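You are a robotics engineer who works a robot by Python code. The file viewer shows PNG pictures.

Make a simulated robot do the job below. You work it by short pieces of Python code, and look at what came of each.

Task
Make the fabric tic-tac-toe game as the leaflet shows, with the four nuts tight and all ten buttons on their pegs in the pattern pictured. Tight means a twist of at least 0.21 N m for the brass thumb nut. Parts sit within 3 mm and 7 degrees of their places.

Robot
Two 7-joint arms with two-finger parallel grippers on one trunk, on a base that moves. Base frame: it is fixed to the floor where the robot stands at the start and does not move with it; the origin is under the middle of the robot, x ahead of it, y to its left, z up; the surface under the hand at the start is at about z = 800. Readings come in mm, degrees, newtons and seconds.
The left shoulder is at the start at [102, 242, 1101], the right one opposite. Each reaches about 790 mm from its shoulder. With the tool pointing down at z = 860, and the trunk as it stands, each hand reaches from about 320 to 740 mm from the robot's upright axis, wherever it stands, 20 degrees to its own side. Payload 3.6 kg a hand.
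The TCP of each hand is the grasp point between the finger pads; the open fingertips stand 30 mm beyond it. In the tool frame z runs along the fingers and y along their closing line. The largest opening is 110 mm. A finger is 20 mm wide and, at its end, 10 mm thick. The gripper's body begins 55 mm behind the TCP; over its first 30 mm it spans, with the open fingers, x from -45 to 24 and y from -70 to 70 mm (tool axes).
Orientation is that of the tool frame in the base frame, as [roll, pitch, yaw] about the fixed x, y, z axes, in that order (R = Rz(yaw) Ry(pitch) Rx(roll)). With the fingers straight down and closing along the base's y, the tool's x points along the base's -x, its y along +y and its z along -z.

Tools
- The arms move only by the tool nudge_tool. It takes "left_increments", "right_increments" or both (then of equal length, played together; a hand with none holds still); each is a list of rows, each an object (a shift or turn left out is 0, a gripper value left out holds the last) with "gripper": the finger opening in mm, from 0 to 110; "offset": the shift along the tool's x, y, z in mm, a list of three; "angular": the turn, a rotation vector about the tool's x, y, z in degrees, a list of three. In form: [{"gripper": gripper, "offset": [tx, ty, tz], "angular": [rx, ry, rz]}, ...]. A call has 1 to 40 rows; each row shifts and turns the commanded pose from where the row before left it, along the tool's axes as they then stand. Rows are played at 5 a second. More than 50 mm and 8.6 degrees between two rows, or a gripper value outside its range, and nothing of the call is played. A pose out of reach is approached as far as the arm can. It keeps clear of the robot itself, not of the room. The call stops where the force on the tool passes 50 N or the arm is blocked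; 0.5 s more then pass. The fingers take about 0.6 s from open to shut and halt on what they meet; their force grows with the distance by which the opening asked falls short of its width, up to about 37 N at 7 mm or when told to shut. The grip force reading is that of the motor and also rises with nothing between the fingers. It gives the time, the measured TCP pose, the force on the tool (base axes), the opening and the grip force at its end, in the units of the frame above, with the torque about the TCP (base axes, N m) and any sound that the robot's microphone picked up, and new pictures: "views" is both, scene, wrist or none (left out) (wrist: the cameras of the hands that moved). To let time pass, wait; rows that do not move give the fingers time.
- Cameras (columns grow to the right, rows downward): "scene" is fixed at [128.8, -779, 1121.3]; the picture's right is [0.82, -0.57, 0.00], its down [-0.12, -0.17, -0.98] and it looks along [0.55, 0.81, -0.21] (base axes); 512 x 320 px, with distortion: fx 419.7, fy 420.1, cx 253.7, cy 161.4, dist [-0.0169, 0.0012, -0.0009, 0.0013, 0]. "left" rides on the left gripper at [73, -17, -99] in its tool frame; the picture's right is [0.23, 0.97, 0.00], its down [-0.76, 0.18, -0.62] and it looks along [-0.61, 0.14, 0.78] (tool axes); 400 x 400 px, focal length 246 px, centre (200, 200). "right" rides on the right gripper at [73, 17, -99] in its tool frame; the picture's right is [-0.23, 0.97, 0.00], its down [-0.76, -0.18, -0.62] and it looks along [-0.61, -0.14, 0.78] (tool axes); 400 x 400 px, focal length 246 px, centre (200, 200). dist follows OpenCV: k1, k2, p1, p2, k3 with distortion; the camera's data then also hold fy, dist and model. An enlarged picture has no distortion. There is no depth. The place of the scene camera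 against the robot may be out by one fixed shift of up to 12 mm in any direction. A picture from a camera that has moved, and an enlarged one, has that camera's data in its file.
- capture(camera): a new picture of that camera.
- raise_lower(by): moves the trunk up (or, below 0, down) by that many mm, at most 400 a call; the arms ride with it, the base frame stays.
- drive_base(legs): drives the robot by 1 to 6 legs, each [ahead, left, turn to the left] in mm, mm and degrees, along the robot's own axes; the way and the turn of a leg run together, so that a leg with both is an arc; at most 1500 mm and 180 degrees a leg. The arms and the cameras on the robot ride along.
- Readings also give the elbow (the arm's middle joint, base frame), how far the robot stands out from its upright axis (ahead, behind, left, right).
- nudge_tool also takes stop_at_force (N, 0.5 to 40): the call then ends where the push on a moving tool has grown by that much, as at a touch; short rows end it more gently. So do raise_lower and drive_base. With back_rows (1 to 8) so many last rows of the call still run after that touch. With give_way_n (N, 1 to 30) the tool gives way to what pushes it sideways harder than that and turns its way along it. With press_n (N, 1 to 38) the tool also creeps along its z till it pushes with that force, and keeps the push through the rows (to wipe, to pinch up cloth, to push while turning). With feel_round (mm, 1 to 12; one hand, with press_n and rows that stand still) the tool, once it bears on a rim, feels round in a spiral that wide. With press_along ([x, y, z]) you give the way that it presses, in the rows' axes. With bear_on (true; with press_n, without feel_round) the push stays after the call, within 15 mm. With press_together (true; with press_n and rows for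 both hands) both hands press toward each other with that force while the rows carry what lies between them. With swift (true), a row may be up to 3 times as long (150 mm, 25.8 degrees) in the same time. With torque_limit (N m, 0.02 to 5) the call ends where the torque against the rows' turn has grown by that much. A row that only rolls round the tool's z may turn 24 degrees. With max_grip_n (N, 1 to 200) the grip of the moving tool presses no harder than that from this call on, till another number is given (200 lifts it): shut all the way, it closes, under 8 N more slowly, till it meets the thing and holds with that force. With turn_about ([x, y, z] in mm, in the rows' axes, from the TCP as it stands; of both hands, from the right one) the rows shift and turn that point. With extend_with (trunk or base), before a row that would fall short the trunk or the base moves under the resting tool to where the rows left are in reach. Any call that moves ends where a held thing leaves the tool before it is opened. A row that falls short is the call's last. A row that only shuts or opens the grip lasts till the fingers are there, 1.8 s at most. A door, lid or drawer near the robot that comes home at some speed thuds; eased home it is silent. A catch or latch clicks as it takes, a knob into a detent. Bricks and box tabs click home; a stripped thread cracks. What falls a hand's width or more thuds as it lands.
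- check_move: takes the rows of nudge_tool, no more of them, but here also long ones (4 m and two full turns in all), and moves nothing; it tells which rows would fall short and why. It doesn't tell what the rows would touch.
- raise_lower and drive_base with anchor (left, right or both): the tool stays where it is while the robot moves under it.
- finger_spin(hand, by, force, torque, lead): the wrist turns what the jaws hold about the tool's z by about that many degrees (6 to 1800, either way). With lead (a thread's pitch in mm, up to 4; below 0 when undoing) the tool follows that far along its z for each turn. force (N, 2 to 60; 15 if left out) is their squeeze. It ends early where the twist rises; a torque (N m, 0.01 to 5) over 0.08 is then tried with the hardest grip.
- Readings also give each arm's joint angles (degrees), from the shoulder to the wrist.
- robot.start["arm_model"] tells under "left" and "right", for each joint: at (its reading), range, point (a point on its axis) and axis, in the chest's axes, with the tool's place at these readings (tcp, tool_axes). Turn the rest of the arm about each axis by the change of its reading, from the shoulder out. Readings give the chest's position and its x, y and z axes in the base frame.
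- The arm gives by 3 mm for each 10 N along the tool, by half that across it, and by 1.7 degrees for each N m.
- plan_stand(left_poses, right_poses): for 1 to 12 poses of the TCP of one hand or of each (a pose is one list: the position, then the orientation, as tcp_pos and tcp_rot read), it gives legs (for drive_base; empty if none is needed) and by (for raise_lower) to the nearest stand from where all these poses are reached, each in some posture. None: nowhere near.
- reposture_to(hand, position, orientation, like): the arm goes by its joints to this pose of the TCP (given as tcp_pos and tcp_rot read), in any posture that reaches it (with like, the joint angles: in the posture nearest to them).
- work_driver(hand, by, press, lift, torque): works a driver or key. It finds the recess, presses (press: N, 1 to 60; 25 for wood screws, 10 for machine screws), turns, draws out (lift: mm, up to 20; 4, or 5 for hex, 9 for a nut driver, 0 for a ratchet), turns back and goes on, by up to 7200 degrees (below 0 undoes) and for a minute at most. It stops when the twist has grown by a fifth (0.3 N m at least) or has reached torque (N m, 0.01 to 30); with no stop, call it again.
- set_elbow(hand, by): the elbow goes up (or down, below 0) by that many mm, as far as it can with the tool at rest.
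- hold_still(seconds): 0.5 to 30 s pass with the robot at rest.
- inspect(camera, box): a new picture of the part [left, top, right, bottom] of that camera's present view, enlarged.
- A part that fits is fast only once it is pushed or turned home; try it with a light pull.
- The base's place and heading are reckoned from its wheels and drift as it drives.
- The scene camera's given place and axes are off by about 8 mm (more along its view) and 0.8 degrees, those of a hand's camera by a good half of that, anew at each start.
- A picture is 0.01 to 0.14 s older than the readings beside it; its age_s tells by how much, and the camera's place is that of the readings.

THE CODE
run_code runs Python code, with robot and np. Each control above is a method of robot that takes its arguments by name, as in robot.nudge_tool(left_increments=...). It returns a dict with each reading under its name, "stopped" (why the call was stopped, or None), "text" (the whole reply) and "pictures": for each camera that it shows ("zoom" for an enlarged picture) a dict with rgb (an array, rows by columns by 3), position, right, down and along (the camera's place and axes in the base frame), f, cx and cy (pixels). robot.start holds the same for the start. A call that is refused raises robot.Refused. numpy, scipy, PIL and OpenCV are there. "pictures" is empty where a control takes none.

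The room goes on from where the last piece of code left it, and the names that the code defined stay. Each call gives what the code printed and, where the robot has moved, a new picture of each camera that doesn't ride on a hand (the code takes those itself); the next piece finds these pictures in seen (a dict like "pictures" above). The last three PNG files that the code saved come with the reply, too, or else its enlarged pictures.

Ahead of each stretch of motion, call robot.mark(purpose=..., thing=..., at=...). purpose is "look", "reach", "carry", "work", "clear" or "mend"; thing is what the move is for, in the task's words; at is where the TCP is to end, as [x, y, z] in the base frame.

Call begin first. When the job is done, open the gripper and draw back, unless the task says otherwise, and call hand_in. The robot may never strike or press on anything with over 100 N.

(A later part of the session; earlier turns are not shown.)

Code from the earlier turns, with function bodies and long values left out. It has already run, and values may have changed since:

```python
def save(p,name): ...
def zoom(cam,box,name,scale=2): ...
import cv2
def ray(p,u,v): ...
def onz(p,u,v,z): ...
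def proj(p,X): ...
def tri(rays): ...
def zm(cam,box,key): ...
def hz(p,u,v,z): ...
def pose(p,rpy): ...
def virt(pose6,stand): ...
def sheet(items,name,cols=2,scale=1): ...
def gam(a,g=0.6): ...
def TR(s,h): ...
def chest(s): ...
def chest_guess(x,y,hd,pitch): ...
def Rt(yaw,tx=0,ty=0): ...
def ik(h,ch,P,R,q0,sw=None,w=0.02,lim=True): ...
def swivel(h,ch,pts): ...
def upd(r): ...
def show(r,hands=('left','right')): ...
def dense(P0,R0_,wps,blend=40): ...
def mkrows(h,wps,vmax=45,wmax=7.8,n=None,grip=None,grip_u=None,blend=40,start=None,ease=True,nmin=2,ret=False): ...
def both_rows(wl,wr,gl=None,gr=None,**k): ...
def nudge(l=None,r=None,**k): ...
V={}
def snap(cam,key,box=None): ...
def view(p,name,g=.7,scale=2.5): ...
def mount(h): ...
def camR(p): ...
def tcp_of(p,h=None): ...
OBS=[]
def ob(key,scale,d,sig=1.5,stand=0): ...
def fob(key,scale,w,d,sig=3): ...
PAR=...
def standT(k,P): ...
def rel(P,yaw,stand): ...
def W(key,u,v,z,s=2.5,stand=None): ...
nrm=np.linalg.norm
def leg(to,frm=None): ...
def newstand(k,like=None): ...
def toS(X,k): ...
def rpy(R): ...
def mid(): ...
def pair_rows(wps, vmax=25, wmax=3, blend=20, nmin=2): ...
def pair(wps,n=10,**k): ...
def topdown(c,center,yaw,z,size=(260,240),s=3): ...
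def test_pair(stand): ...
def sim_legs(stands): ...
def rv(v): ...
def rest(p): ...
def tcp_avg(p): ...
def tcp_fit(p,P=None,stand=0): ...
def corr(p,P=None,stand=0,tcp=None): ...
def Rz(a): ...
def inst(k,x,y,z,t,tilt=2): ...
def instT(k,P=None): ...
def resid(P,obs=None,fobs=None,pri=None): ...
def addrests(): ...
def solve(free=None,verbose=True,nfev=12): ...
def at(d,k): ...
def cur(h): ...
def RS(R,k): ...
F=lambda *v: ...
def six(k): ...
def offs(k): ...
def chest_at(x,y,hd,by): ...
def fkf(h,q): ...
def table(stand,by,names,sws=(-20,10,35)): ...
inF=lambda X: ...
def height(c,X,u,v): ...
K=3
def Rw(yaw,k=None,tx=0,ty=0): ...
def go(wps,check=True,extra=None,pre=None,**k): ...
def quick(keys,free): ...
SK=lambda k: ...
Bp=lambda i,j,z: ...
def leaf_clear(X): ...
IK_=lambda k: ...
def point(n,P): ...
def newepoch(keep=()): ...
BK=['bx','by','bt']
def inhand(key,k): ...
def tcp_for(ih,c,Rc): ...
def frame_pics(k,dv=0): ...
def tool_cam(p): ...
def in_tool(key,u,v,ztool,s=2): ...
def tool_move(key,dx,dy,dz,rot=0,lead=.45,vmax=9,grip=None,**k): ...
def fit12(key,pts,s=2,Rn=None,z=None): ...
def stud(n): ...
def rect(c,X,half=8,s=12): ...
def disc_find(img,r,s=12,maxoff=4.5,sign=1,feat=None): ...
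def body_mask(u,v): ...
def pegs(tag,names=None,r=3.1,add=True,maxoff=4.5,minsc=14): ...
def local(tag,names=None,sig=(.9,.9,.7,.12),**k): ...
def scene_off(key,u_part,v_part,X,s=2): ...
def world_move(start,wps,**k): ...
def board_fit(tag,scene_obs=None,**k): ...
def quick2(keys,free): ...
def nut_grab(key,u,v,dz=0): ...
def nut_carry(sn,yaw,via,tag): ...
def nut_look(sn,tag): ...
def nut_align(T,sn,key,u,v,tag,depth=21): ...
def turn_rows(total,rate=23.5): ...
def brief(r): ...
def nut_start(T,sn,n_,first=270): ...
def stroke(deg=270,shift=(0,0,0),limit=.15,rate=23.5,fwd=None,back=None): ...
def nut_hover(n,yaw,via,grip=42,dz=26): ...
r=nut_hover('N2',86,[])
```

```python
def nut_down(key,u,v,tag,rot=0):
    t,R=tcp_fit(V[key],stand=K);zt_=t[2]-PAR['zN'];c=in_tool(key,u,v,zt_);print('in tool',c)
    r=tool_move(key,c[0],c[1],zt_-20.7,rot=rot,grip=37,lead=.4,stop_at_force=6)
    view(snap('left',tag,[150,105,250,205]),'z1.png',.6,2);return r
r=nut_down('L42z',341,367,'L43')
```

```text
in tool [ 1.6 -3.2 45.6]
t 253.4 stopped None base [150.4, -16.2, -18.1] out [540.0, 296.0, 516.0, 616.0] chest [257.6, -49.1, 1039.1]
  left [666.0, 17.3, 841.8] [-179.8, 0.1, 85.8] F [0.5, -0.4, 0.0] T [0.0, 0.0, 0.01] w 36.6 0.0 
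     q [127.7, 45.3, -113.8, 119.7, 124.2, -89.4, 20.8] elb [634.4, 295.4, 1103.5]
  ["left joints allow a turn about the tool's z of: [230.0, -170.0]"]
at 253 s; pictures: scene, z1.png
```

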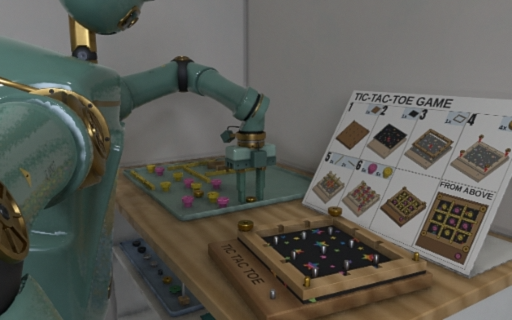

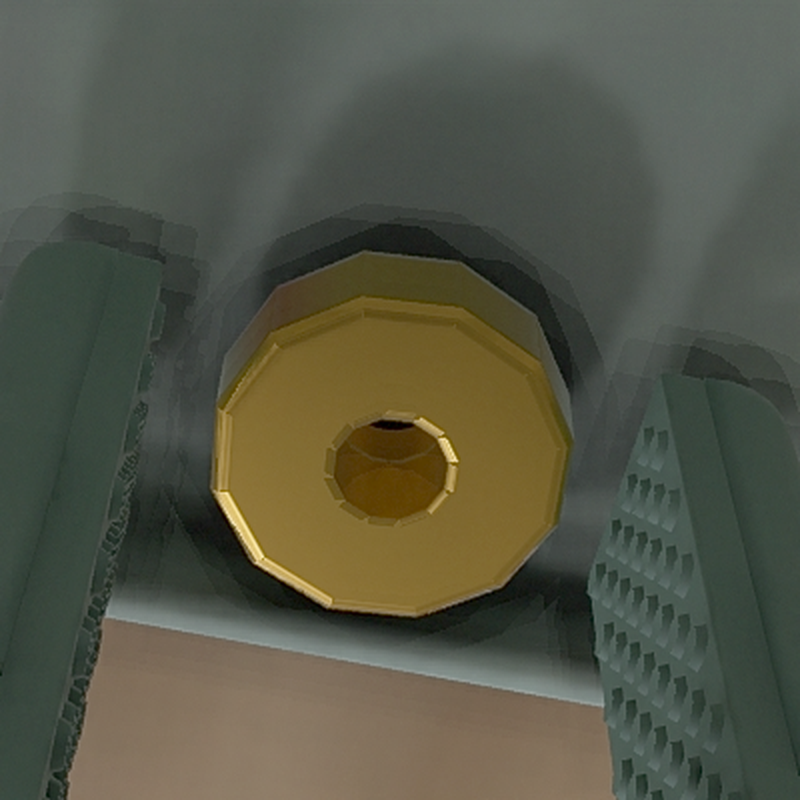

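```python
r=nut_grab('L43',392,468)
SB=(122,-147,-21.5)
if 24<r['left_gripper_width']<29:
    robot.mark(purpose='carry',thing='brass thumb nut',at=(stud('NR')+[0,0,28]).tolist())
    t,R=cur('left');h=rel(stud('NR')+[0,0,62],165,SB);print(h[0])
    r=go([(t+[0,0,50],),(np.array([620,-70,918]),Rt(120)),h],blend=[25,60])
    if r:
        r=upd(robot.drive_base(legs=[leg(SB)]));show(r)
        newstand(4,3);PAR['S4z']=PAR['S3z'];K=4
        view(snap('left','L44'),'z1.png',.7,2)
        pegs('L44p',add=False,maxoff=7.5);
```

```text
in tool [ 1.6 -0.  21.3]
t 254.2 stopped None base [150.4, -16.2, -18.1] out [538.0, 296.0, 518.0, 615.0] chest [257.6, -49.1, 1039.1]
  left [665.1, 20.0, 842.1] [180.0, 0.3, 85.9] F [-0.2, 0.5, 0.9] T [-0.02, 0.0, 0.01] w 26.6 37.1 
     q [127.7, 45.7, -113.7, 120.1, 123.6, -89.2, 20.8] elb [631.6, 299.9, 1100.6]
  ["left joints allow a turn about the tool's z of: [230.0, -170.0]"]
[ 514.1 -248.3  916.8]
t 257.6 stopped None base [150.4, -16.2, -18.1] out [475.0, 296.0, 303.0, 616.0] chest [258.2, -47.8, 1041.7]
  left [513.5, -248.6, 914.9] [179.9, 0.2, 168.3] F [0.0, -1.3, -0.5] T [0.01, 0.01, -0.02] w 26.6 37.3 
     q [142.2, -9.6, -108.6, 91.9, 148.6, -80.8, 118.1] elb [569.5, 20.2, 1193.3]
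  ["left joints allow a turn about the tool's z of: [350.0, -70.0]"]
t 259.1 stopped None base [123.6, -145.0, -21.3] out [475.0, 304.0, 304.0, 615.0] chest [226.1, -184.5, 1040.0]
  left [471.2, -399.6, 915.8] [179.9, 0.1, 165.1] F [-0.4, 0.0, 0.0] T [-0.02, 0.01, 0.0] w 26.6 37.4 
     q [142.2, -9.5, -108.7, 91.9, 148.6, -80.8, 118.0] elb [540.6, -135.2, 1194.8]
  right [162.2, -674.3, 597.4] [-180.0, -0.4, 72.1] F [-0.1, -0.1, -0.6] T [0.02, 0.0, -0.02] w 100.0 0.0 
     q [35.4, 97.7, -85.8, 118.5, -139.6, 33.8, -56.6] elb [40.1, -707.8, 1047.7]
pNL [-0.   0.5]; pNM [-0.4 -0.2]; pML [0.5 0.5]; pMM [-0.5 -1.1]; p10 [-0.2 -0.3];
at 259 s; pictures: scene, z1.png, pegs.png
```

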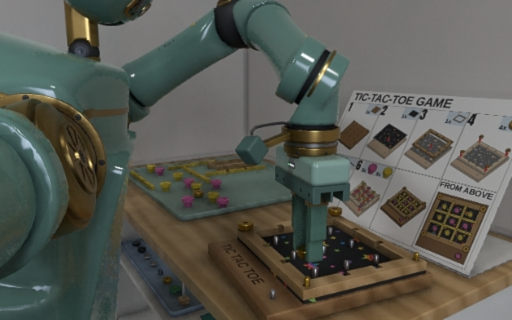

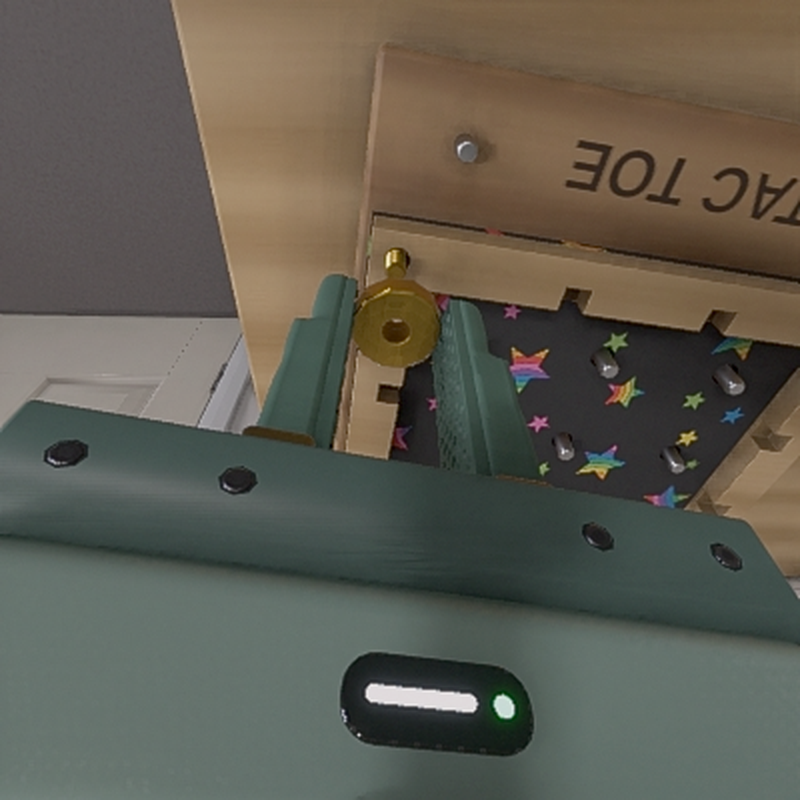

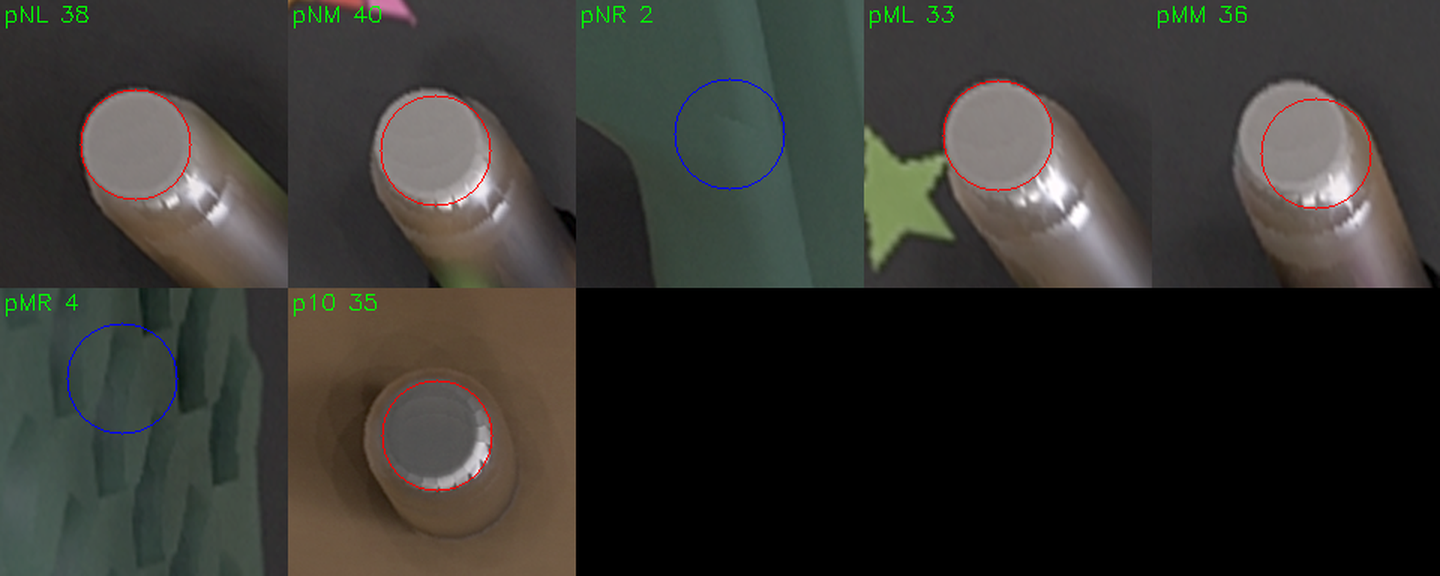

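```python
PROF=[(0,2.75),(.35,3.15),(1.0,3.55),(1.9,3.95),(2.5,4.0)]+[(h,4.0) for h in np.arange(3,7.1,.5)]
def sil_find(img,cz,X,s=12,maxoff=4.5):
    n=12*s;M=np.zeros((2*n+1,2*n+1),np.uint8);cp=cz['position'];H=cp[2]-X[2];d=(cp-X)[:2]
    for h,r in PROF:
        k=h/(H+h);o=d*k;cv2.circle(M,(int(round((n-o[1]*s)*16)),int(round((n-o[0]*s)*16))),int(round(r*(1-k)*s*16)),255,-1,cv2.LINE_AA,4)
    m=M.astype(np.float32)/255;E=cv2.GaussianBlur(m,(0,0),1.2)-cv2.GaussianBlur(m,(0,0),4.5)
    y,x=np.mgrid[-n:n+1,-n:n+1];dn=d/max(nrm(d),1e-6);along=(-y*dn[0]-x*dn[1])/s
    E*=(along<max(1.5,5*nrm(d)/H));E[E>0]/=E[E>0].sum();E[E<0]/=-E[E<0].sum()
    g=img.min(2).astype(np.float32);bg=np.percentile(g,30);g=np.clip(g,bg-8,bg+28)
    k=int(7.5*s);sc=cv2.filter2D(g,-1,E[n-k:n+k+1,n-k:n+k+1],borderType=cv2.BORDER_REPLICATE)
    c0=img.shape[0]/2;yy,xx=np.mgrid[:img.shape[0],:img.shape[1]];sc[np.hypot(yy-c0,xx-c0)>maxoff*s]=-1e9
    i,j=np.unravel_index(sc.argmax(),sc.shape);cont=cv2.findContours((M>127).astype(np.uint8),cv2.RETR_EXTERNAL,cv2.CHAIN_APPROX_NONE)[0][0]+[j-n,i-n]
    return i,j,float(sc[i,j]),cont
def pegs(tag,names=None,add=True,maxoff=4.5,minsc=7):
    base=snap('left',tag);c=corr(base,stand=K);tiles=[];out=[]
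    for n in names or ['p'+a+b for a in 'NMF' for b in 'LMR']+['p10']:
        X=point(n,PAR)
        if (X-c['position'])@c['along']<0: continue
        u,v=proj(c,X)
        if not body_mask(u,v): continue
        u0=int(np.clip(u-33,0,334));v0=int(np.clip(v-33,0,334));key=tag+n
        p=snap('left',key,[u0,v0,u0+66,v0+66]);cz=corr(p,stand=K);im,G=rect(cz,X,half=9)
        i,j,sc,cont=sil_find(im,cz,X,maxoff=maxoff);q=proj(cz,G[i,j])
        px=im[i-12:i+12,j-12:j+12].reshape(-1,3).mean(0);ok=sc>minsc and px.max()-px.min()<.16*px.max()+4
        im=gam(im,.6).copy();cv2.polylines(im,[cont.astype(np.int32)],True,(255,0,0) if ok else (0,0,255),1);cv2.putText(im,'%s %d'%(n,sc),(2,14),0,.5,(0,255,0),1);tiles.append(im)
        if ok: out.append((key,n,q));print(n,(G[i,j]-X)[:2],end='; ')
    if add:
        for key,n,q in out: ob(key,1,{n:q},2.0,stand=K)
    if tiles: sheet(tiles,'pegs.png',cols=5,scale=1.4)
    return out
pegs('L44p',add=False,maxoff=5);
sheet([gam(snap('scene','S44a',[215,200,343,280]),.6),gam(snap('scene','S44b',[292,225,432,312]),.6)],'z2.png',cols=1,scale=2)
```

```text
pNL [0.2 0.6]; pNM [0.1 0.3]; pML [0.7 0.7]; pMM [0.7 0.3]; p10 [-0.6  0. ];
at 259 s; pictures: pegs.png, z2.png
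```

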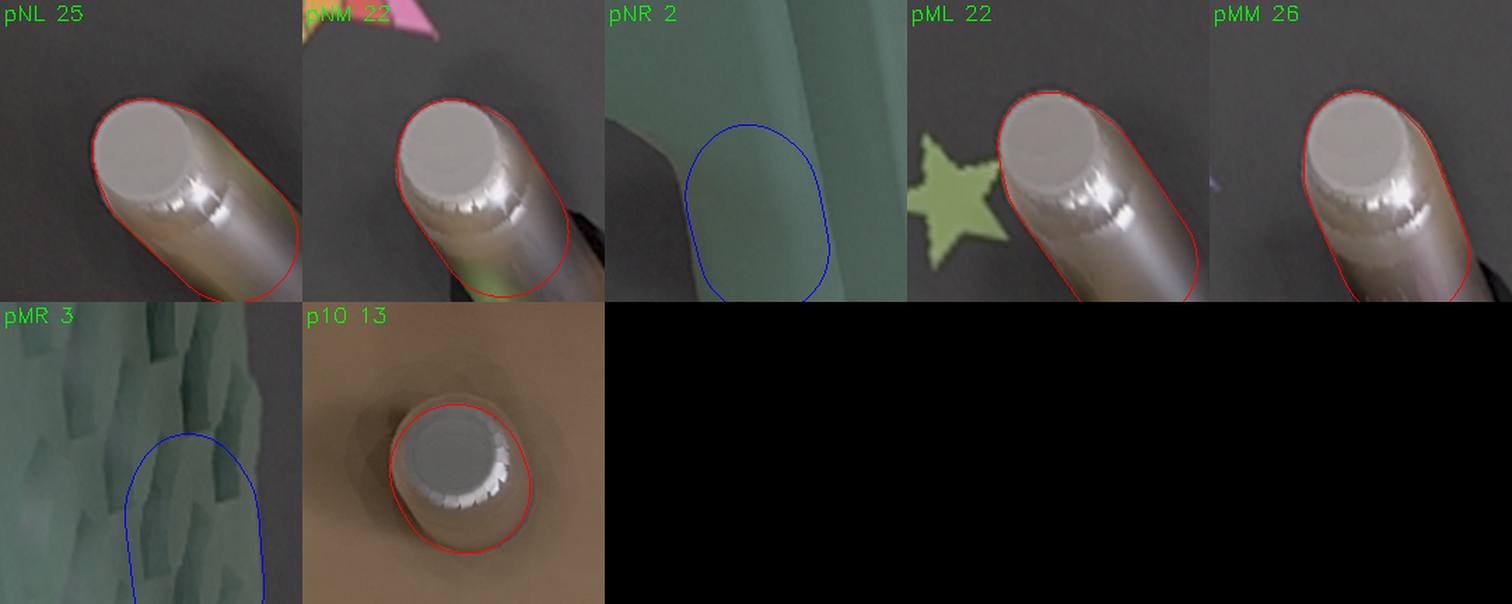

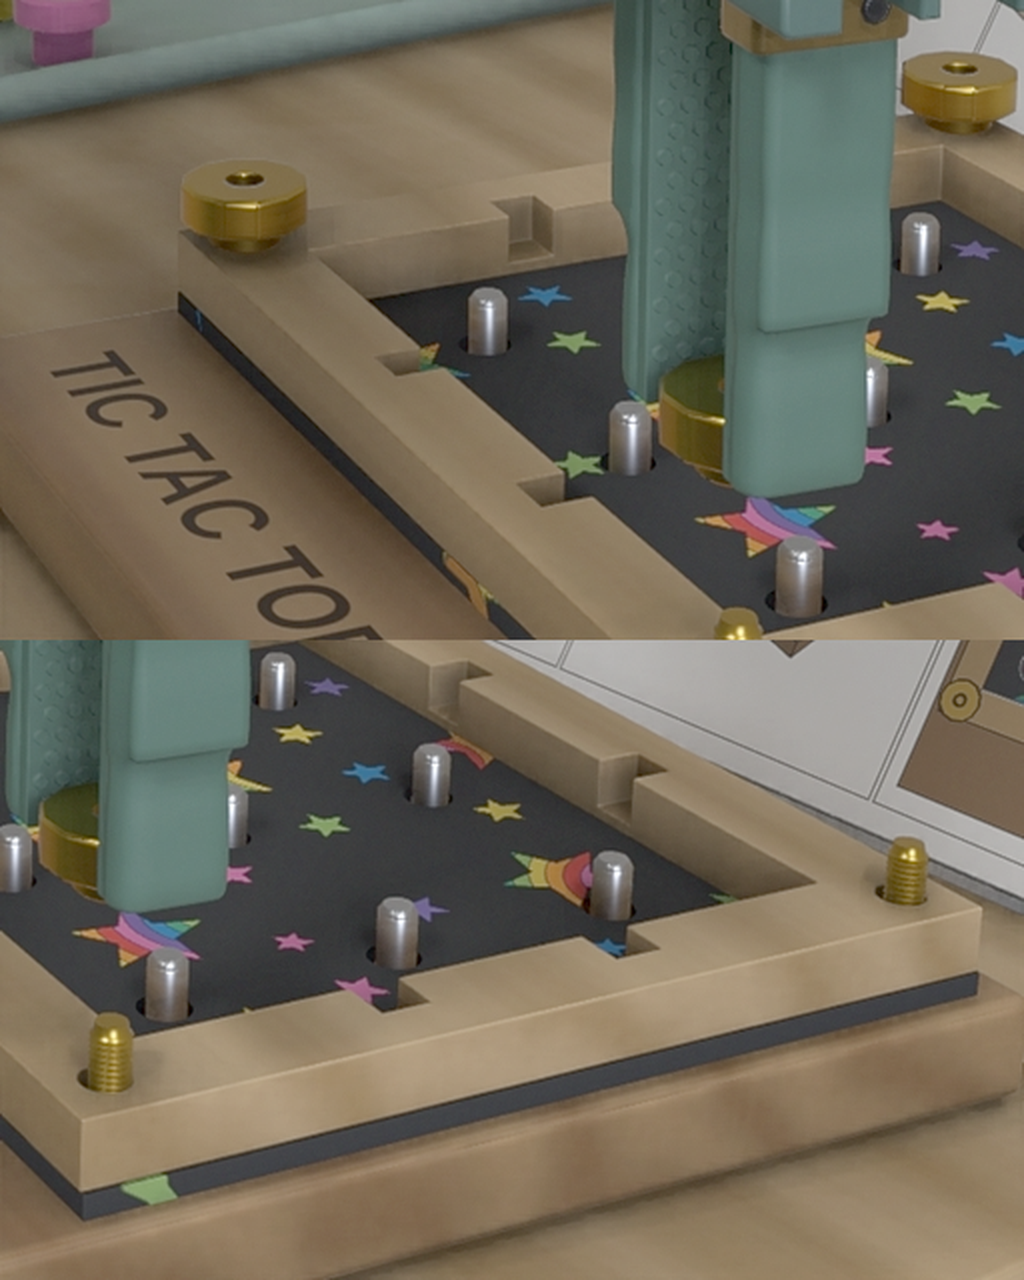

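```python
print(K, BK, SK(4))
print({k:round(float(v),2) for k,v in PAR.items() if k in BK+SK(4)})
print([k for k in V.keys()][-20:])
```

```text
4 ['bx', 'by', 'bt'] ['S4x', 'S4y', 'S4t', 'S4z']
{'bx': 578.24, 'by': -321.62, 'bt': -11.26, 'S4x': 1.06, 'S4y': -6.23, 'S4t': -0.56, 'S4z': 0.46}
['S39', 'L39', 'S40', 'L40', 'S41', 'L41', 'L42', 'L42z', 'L43', 'L44', 'L44p', 'L44ppNL', 'L44ppNM', 'L44ppNR', 'L44ppML', 'L44ppMM', 'L44ppMR', 'L44pp10', 'S44a', 'S44b']
at 259 s; pictures: none, as the robot has not moved
```

```python
newepoch()
ob('S44a',2,{'pNL':(487,292),'pFL':(921,216),'pNM':(630,406),'pNR':(800,542)},1.5)
ob('S44b',2,{'sNR':(111,378),'sFR':(909,202),'pNR':(168,313),'pMR':(398,263),'pFR':(614,217),'pFM':(432,108)},1.5)
out=pegs('L45');print()
quick2(['S44a','S44b']+[o[0] for o in OBS if o[0].startswith('L45')],BK+SK(4))
T=nut_look('NR','L45n')
```

```text
pNL [0.2 0.6]; pNM [0.1 0.3]; pML [0.7 0.7]; pMM [0.7 0.3]; p10 [-0.6  0. ]; 
bx=578.69(0.19) by=-320.06(0.17) bt=-11.47(0.08) S4x=2.97(1.22) S4y=-4.42(0.76) S4t=-0.69(0.16) S4z=-0.35(0.55) rms 0.43 []
pNL [-0.1 -0. ]; pNM [-0.  -0.1]; pML [0.1 0.1]; pMM [0.2 0. ]; p10 [-0.1  0.1]; 
 corr [0.17, -0.05, -0.05, 0.01, 0.02, 0.04] res [0.1, 0.4, 0.6, 0.0, -0.3, -0.2, -0.0, -0.5, -0.3, 0.1]
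[ 469.3 -402.5  915.5] stud in tool [ 0.6 -0.9 60.3] [179.96, 0.1, 164.43]
at 259 s; pictures: pegs.png, z1.png, z2.png
```

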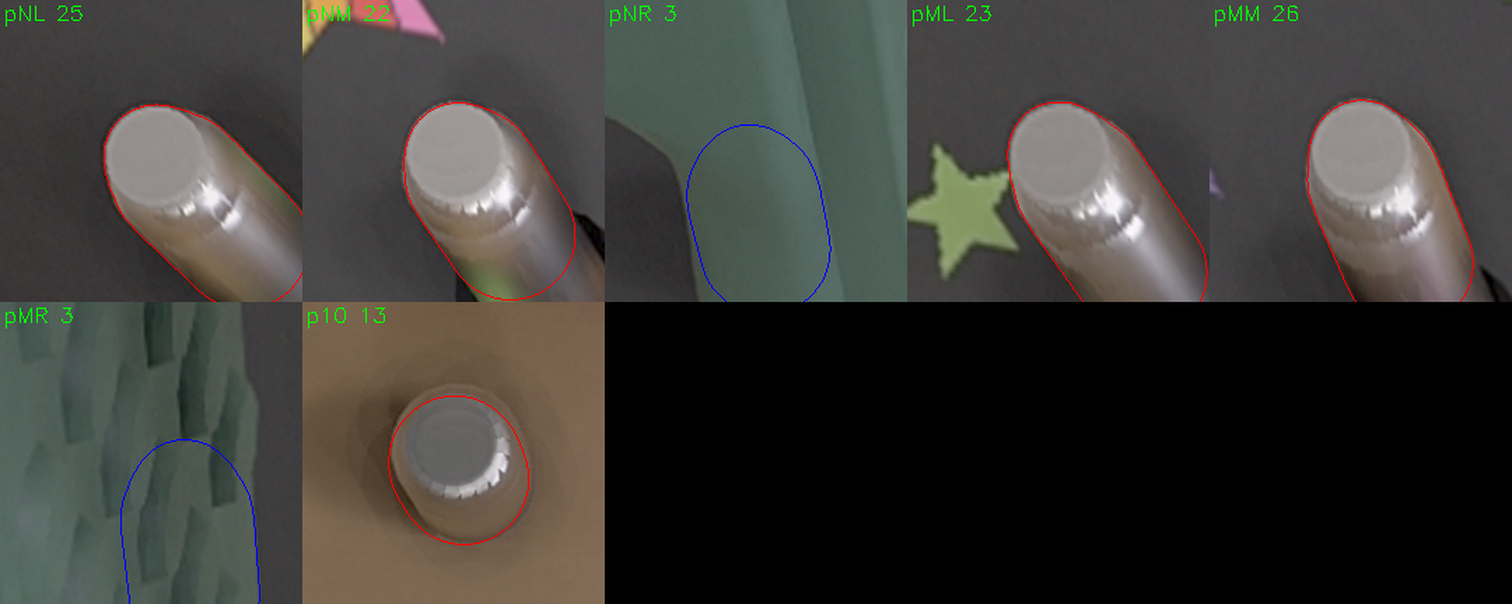

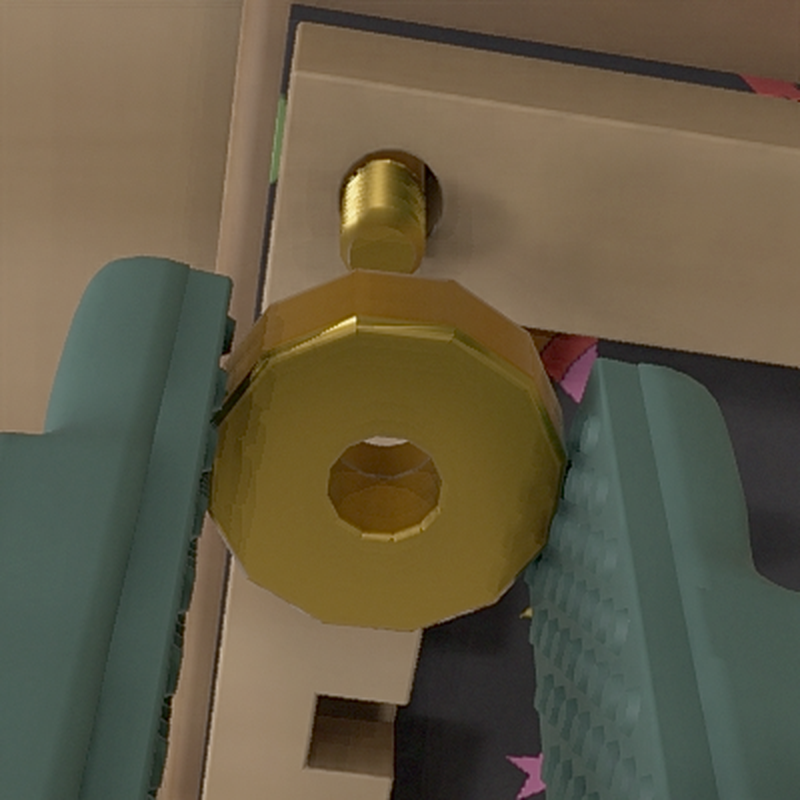

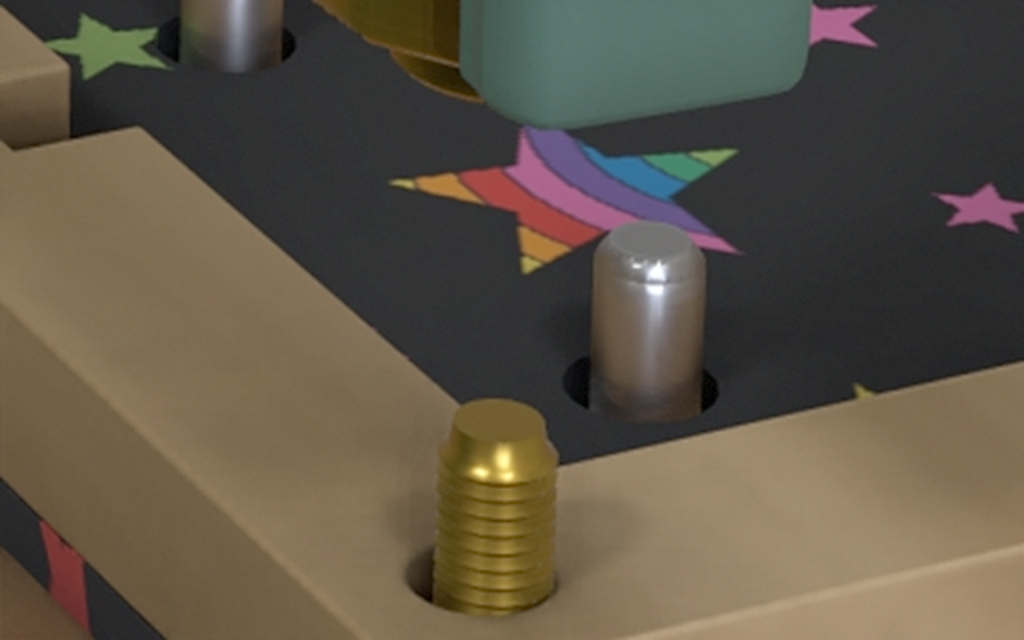

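```python
def nut_align2(T,sn,key,u,v,tag,depth=21.3,dyaw=0,vmax=8):
    t,R=T;n_=in_tool(key,u,v,depth);X=point('s'+sn,PAR);yaw=rpy(R)[2]+dyaw;R2=Rt(yaw)
    p=X-R2@[n_[0],n_[1],depth+14];p[2]+=1.5;print('nut in tool',n_,'move',R.T@(p-t))
    r=go([(p+[0,0,4],R2),(p,)],start=(t,R),vmax=vmax,blend=2,nmin=3)
    return n_,nut_look(sn,tag)
robot.mark(purpose='carry',thing='brass thumb nut',at=(stud('NR')+[0,0,28]).tolist())
n_,T=nut_align2(T,'NR','L45n',385,487,'L46',dyaw=6)
```

```text
nut in tool [-0.2 -0.2 21.3] move [ 0.7 -0.8 23.5]
t 260.3 stopped None base [123.7, -144.7, -21.3] out [481.0, 304.0, 303.0, 616.0] chest [225.3, -185.0, 1042.2]
  left [470.9, -399.0, 890.9] [179.7, -0.1, 170.8] F [-0.7, -0.8, 0.3] T [0.02, -0.01, -0.01] w 26.6 36.7 
     q [138.1, -10.0, -109.3, 92.5, 144.0, -79.6, 125.6] elb [549.2, -138.8, 1180.6]
  ["left joints allow a turn about the tool's z of: [350.0, -60.0]"]
pNL [0.2 0.5]; pNM [0.2 0.5]; p10 [0.1 0.5]; 
 corr [-0.11, -0.51, -0.05, -0.0, 0.0, 0.02] res [0.0, 0.0, -0.0, -0.1, -0.0, 0.0]
[ 468.6 -403.   891.3] stud in tool [-0.  -0.4 36. ] [179.68, -0.01, 170.23]
at 260 s; pictures: scene, pegs.png, z1.png, z2.png
```

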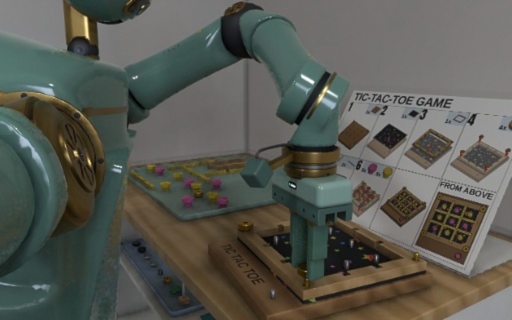

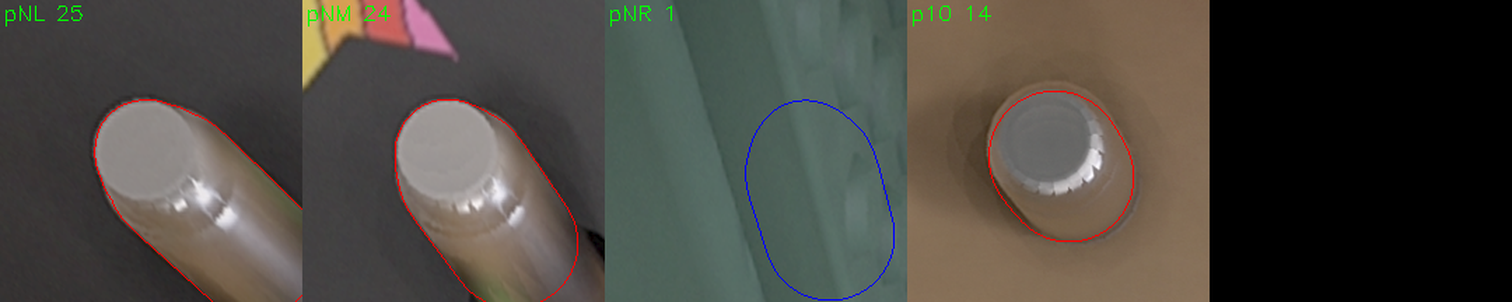

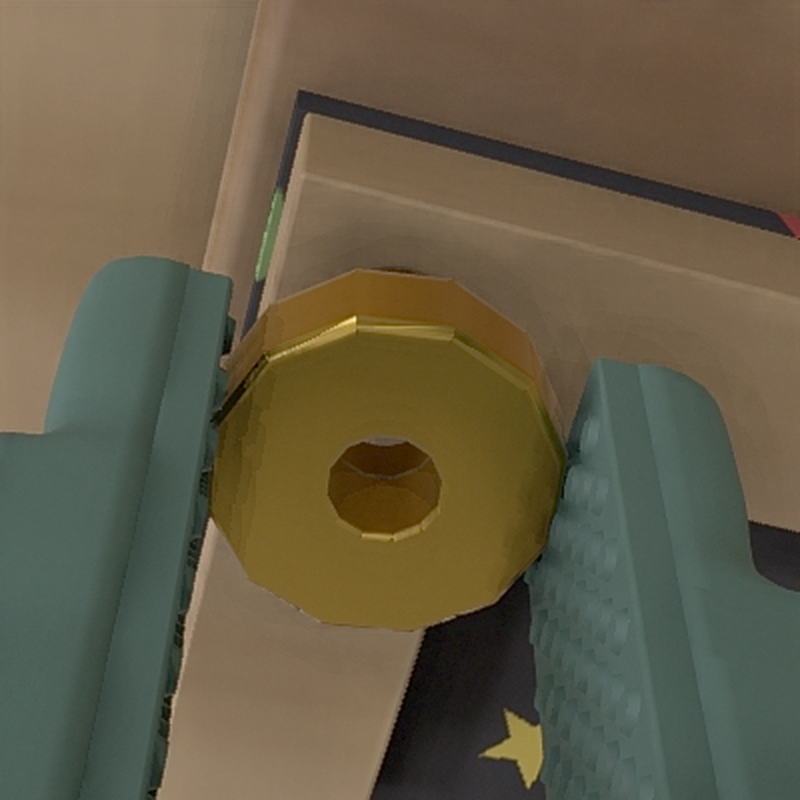

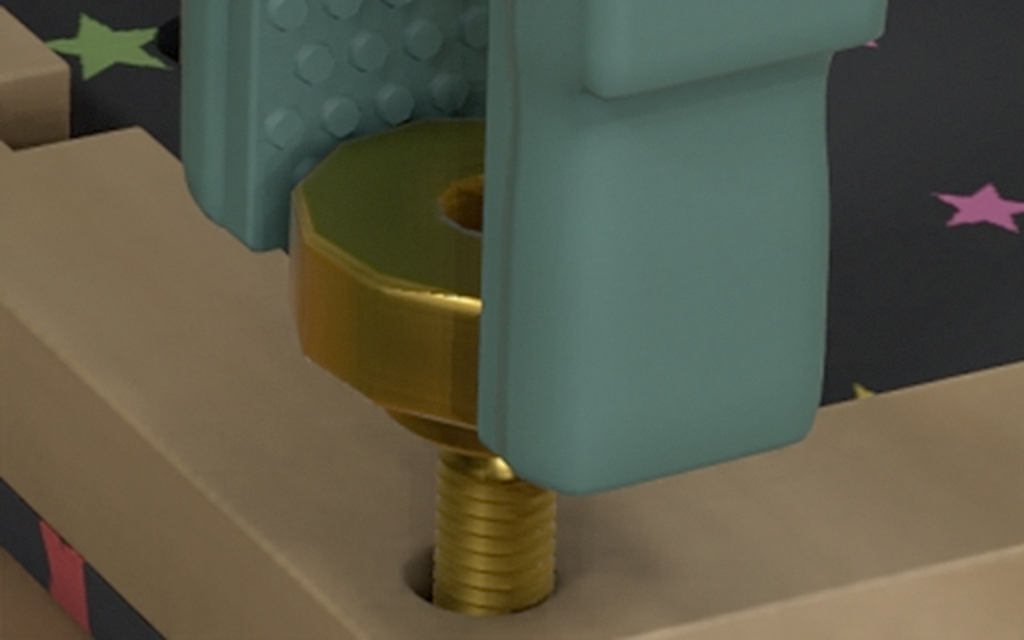

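```python
ok=nut_start(T,'NR',n_);print(ok)
view(snap('left','L47',[150,105,250,205]),'z1.png',.6,2)
X=point('sNR',PAR);u,v=proj(corr(V['sall']),X+[0,0,5]);view(snap('scene','S47',[u-26,v-16,u+26,v+16]),'z2.png',.7,2)
```

```text
t 261.8 [469.1, -399.7, 886.1] [179.7, 0.0, 170.8] F [1.6, 0.2, 0.2] T [0.04, -0.03, 0.03] w 26.6 37.3 j [143.1, -78.9, 125.7] elb [547.0, -140.7, 1179.4]  []
nut top above stud tip 8.575633369525747
t 264.8 [470.2, -401.2, 883.2] [-179.7, 0.0, -99.3] F [1.6, -1.7, 1.6] T [0.0, 0.02, 0.01] w 26.3 37.1 j [135.4, -148.2, -100.0] elb [574.8, -154.5, 968.7]  []
True
at 265 s; pictures: scene, z1.png, z2.png
```

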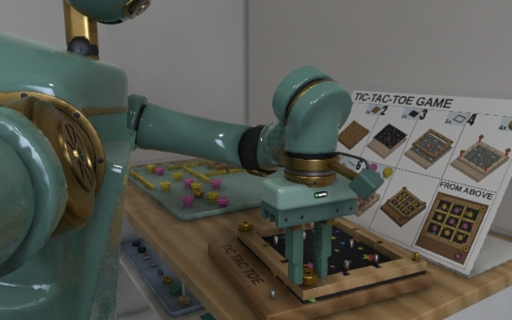

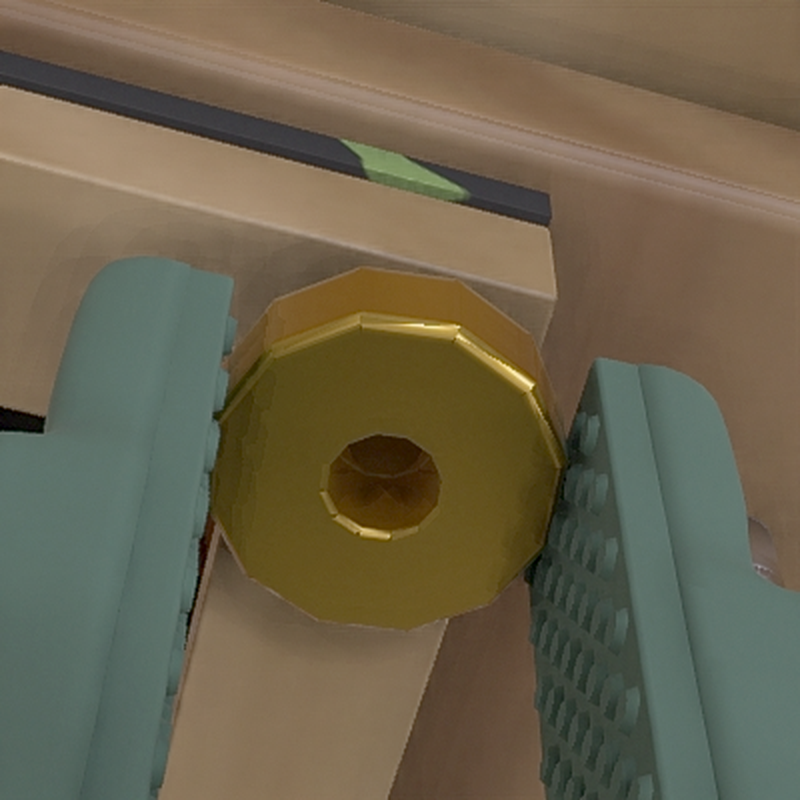

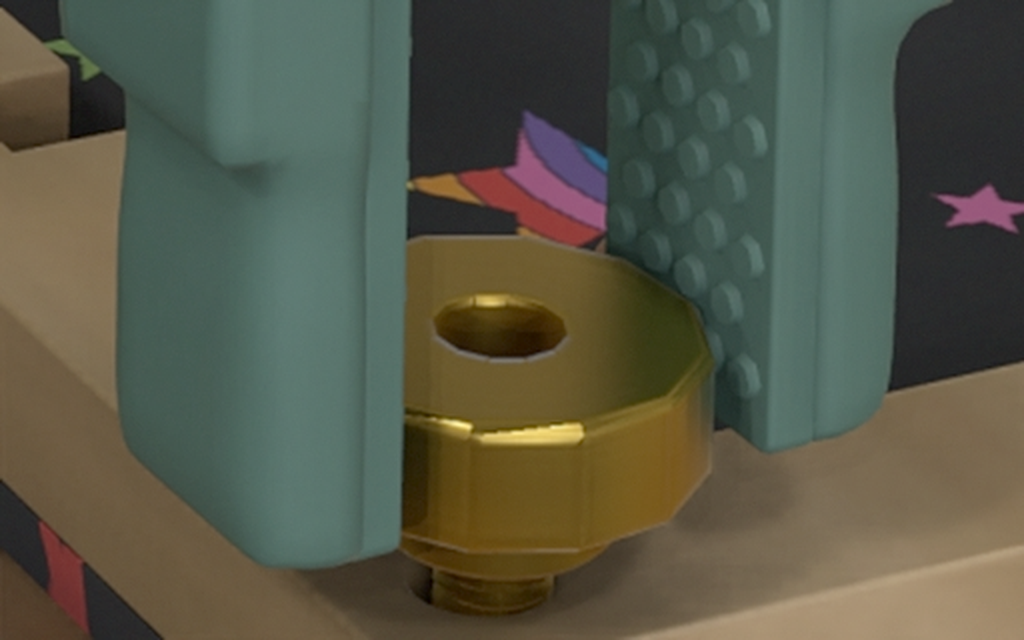

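```python
def nutpic(sn,tag):
    view(snap('left','L'+tag,[150,105,250,205]),'z1.png',.6,2)
    X=point('s'+sn,PAR);u,v=proj(corr(V['sall']),X+[0,0,5]);view(snap('scene','S'+tag,[u-26,v-16,u+26,v+16]),'z2.png',.7,2)
r=stroke(shift=(0,0,-1.2))
nutpic('NR','48')
```

```text
t 268.9 [470.0, -400.8, 883.4] [179.9, 0.0, 171.1] F [1.7, 2.0, 0.9] T [0.03, -0.05, 0.07] w 26.2 37.4 j [143.4, -77.3, 124.8] elb [543.6, -142.8, 1180.9]  []
t 272.0 [470.3, -401.1, 882.7] [-179.6, 0.2, -99.0] F [1.9, 2.2, 2.3] T [0.06, -0.01, 0.03] w 25.7 37.1 j [134.4, -146.5, -101.3] elb [575.5, -152.4, 973.8]  []
at 272 s; pictures: scene, z1.png, z2.png
```

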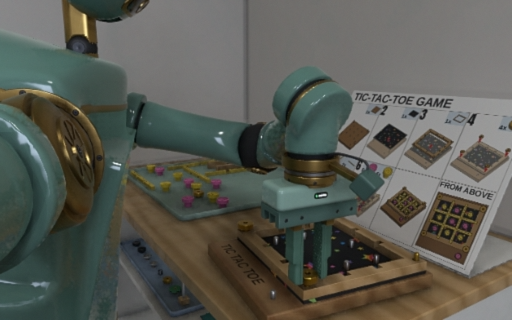

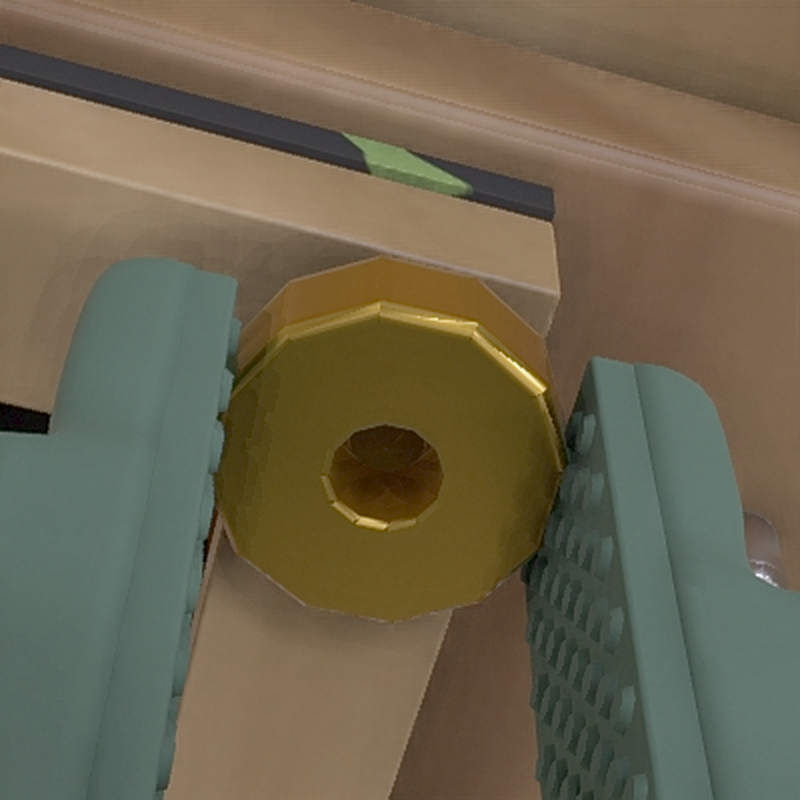

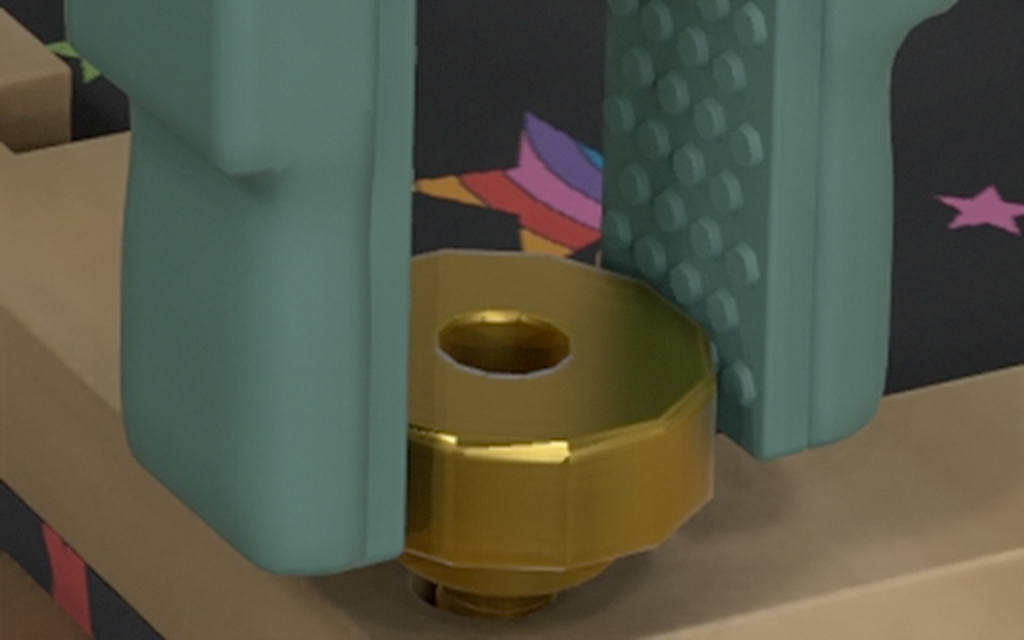

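```python
r=stroke(shift=(0,0,-0.6))
if not r['stopped']: r=stroke(shift=(0,0,-0.8))
nutpic('NR','49')
```

```text
t 276.1 [471.1, -402.3, 883.3] [179.6, 0.4, 171.2] F [2.2, 2.7, 1.2] T [0.08, -0.06, 0.02] w 25.0 36.4 j [142.5, -78.6, 126.2] elb [547.7, -145.8, 1174.3]  []
t 279.1 [469.6, -402.6, 881.4] [-179.6, 0.0, -98.7] F [1.6, 1.7, 2.8] T [0.09, -0.16, 0.03] w 25.1 37.2 j [134.9, -147.9, -100.0] elb [570.9, -154.3, 968.1]  []
t 283.3 [470.2, -402.0, 883.4] [179.9, 0.1, 171.1] F [0.2, 2.0, 0.2] T [0.05, -0.05, 0.02] w 25.1 36.9 j [142.8, -77.5, 125.1] elb [546.9, -141.0, 1178.1]  []
t 286.4 [470.5, -402.5, 882.8] [-179.7, 0.1, -99.1] F [2.3, 2.1, 5.1] T [0.07, -0.07, 0.03] w 25.1 37.3 j [134.0, -146.5, -101.7] elb [572.9, -152.6, 972.4]  []
at 286 s; pictures: scene, z1.png, z2.png
```

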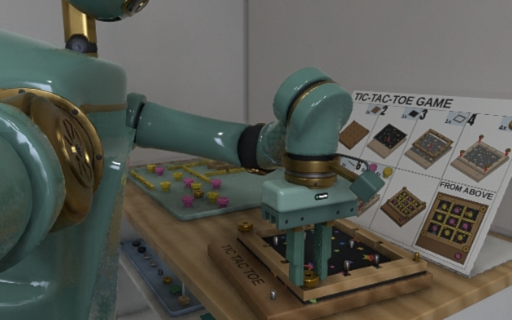

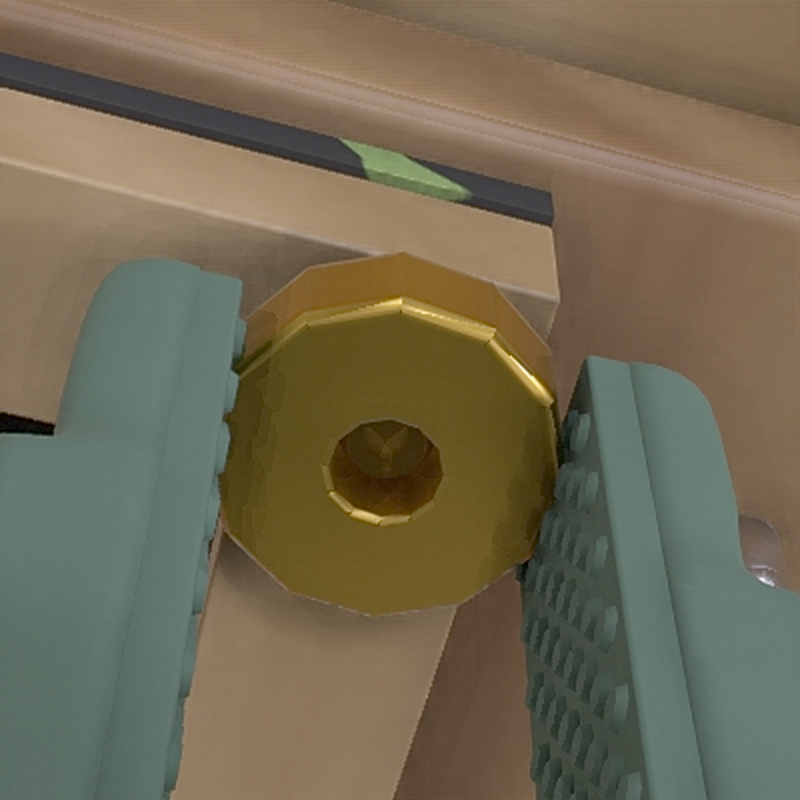

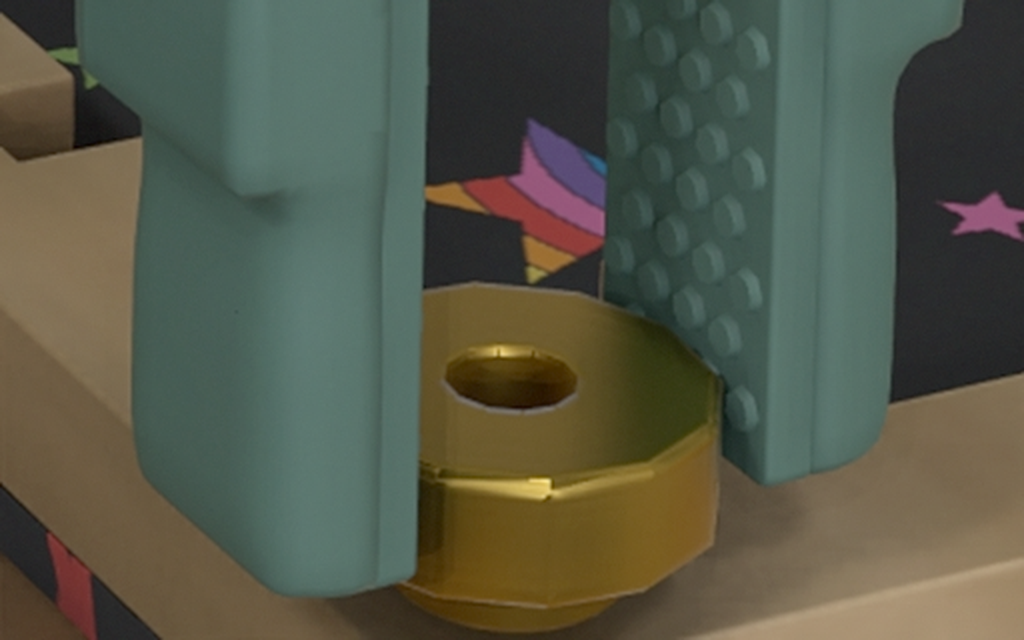

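```python
X=point('sNR',PAR)
for k,u,v in [('S47',501,328),('S48',505,344),('S49',511,378)]: print(k,scene_off(k,u,v,X))
r=stroke(shift=(0,0,-0.4),limit=.12)
nutpic('NR','50')
```

```text
S47 (0.024124022015103636, array([ 0.7, -0.7,  0. ]), np.float64(861.3296225764079))
S48 (0.31192810386550174, array([ 0.7, -0.7,  0. ]), np.float64(860.2197740214931))
S49 (0.7631085500678204, array([ 0.7, -0.7,  0. ]), np.float64(857.8474879263351))
t 290.3 [470.7, -402.0, 879.6] [179.9, 0.1, 171.0] F [-1.4, 1.3, 0.6] T [-0.01, -0.08, 0.04] w 25.1 36.6 j [142.8, -77.3, 125.0] elb [546.0, -142.2, 1179.9]  []
t 293.4 [471.0, -401.9, 880.1] [-179.8, 0.0, -99.5] F [0.8, -0.7, 4.0] T [0.03, 0.06, 0.05] w 25.1 37.1 j [133.7, -146.0, -102.4] elb [574.8, -153.3, 974.2]  []
at 293 s; pictures: scene, z1.png, z2.png
```

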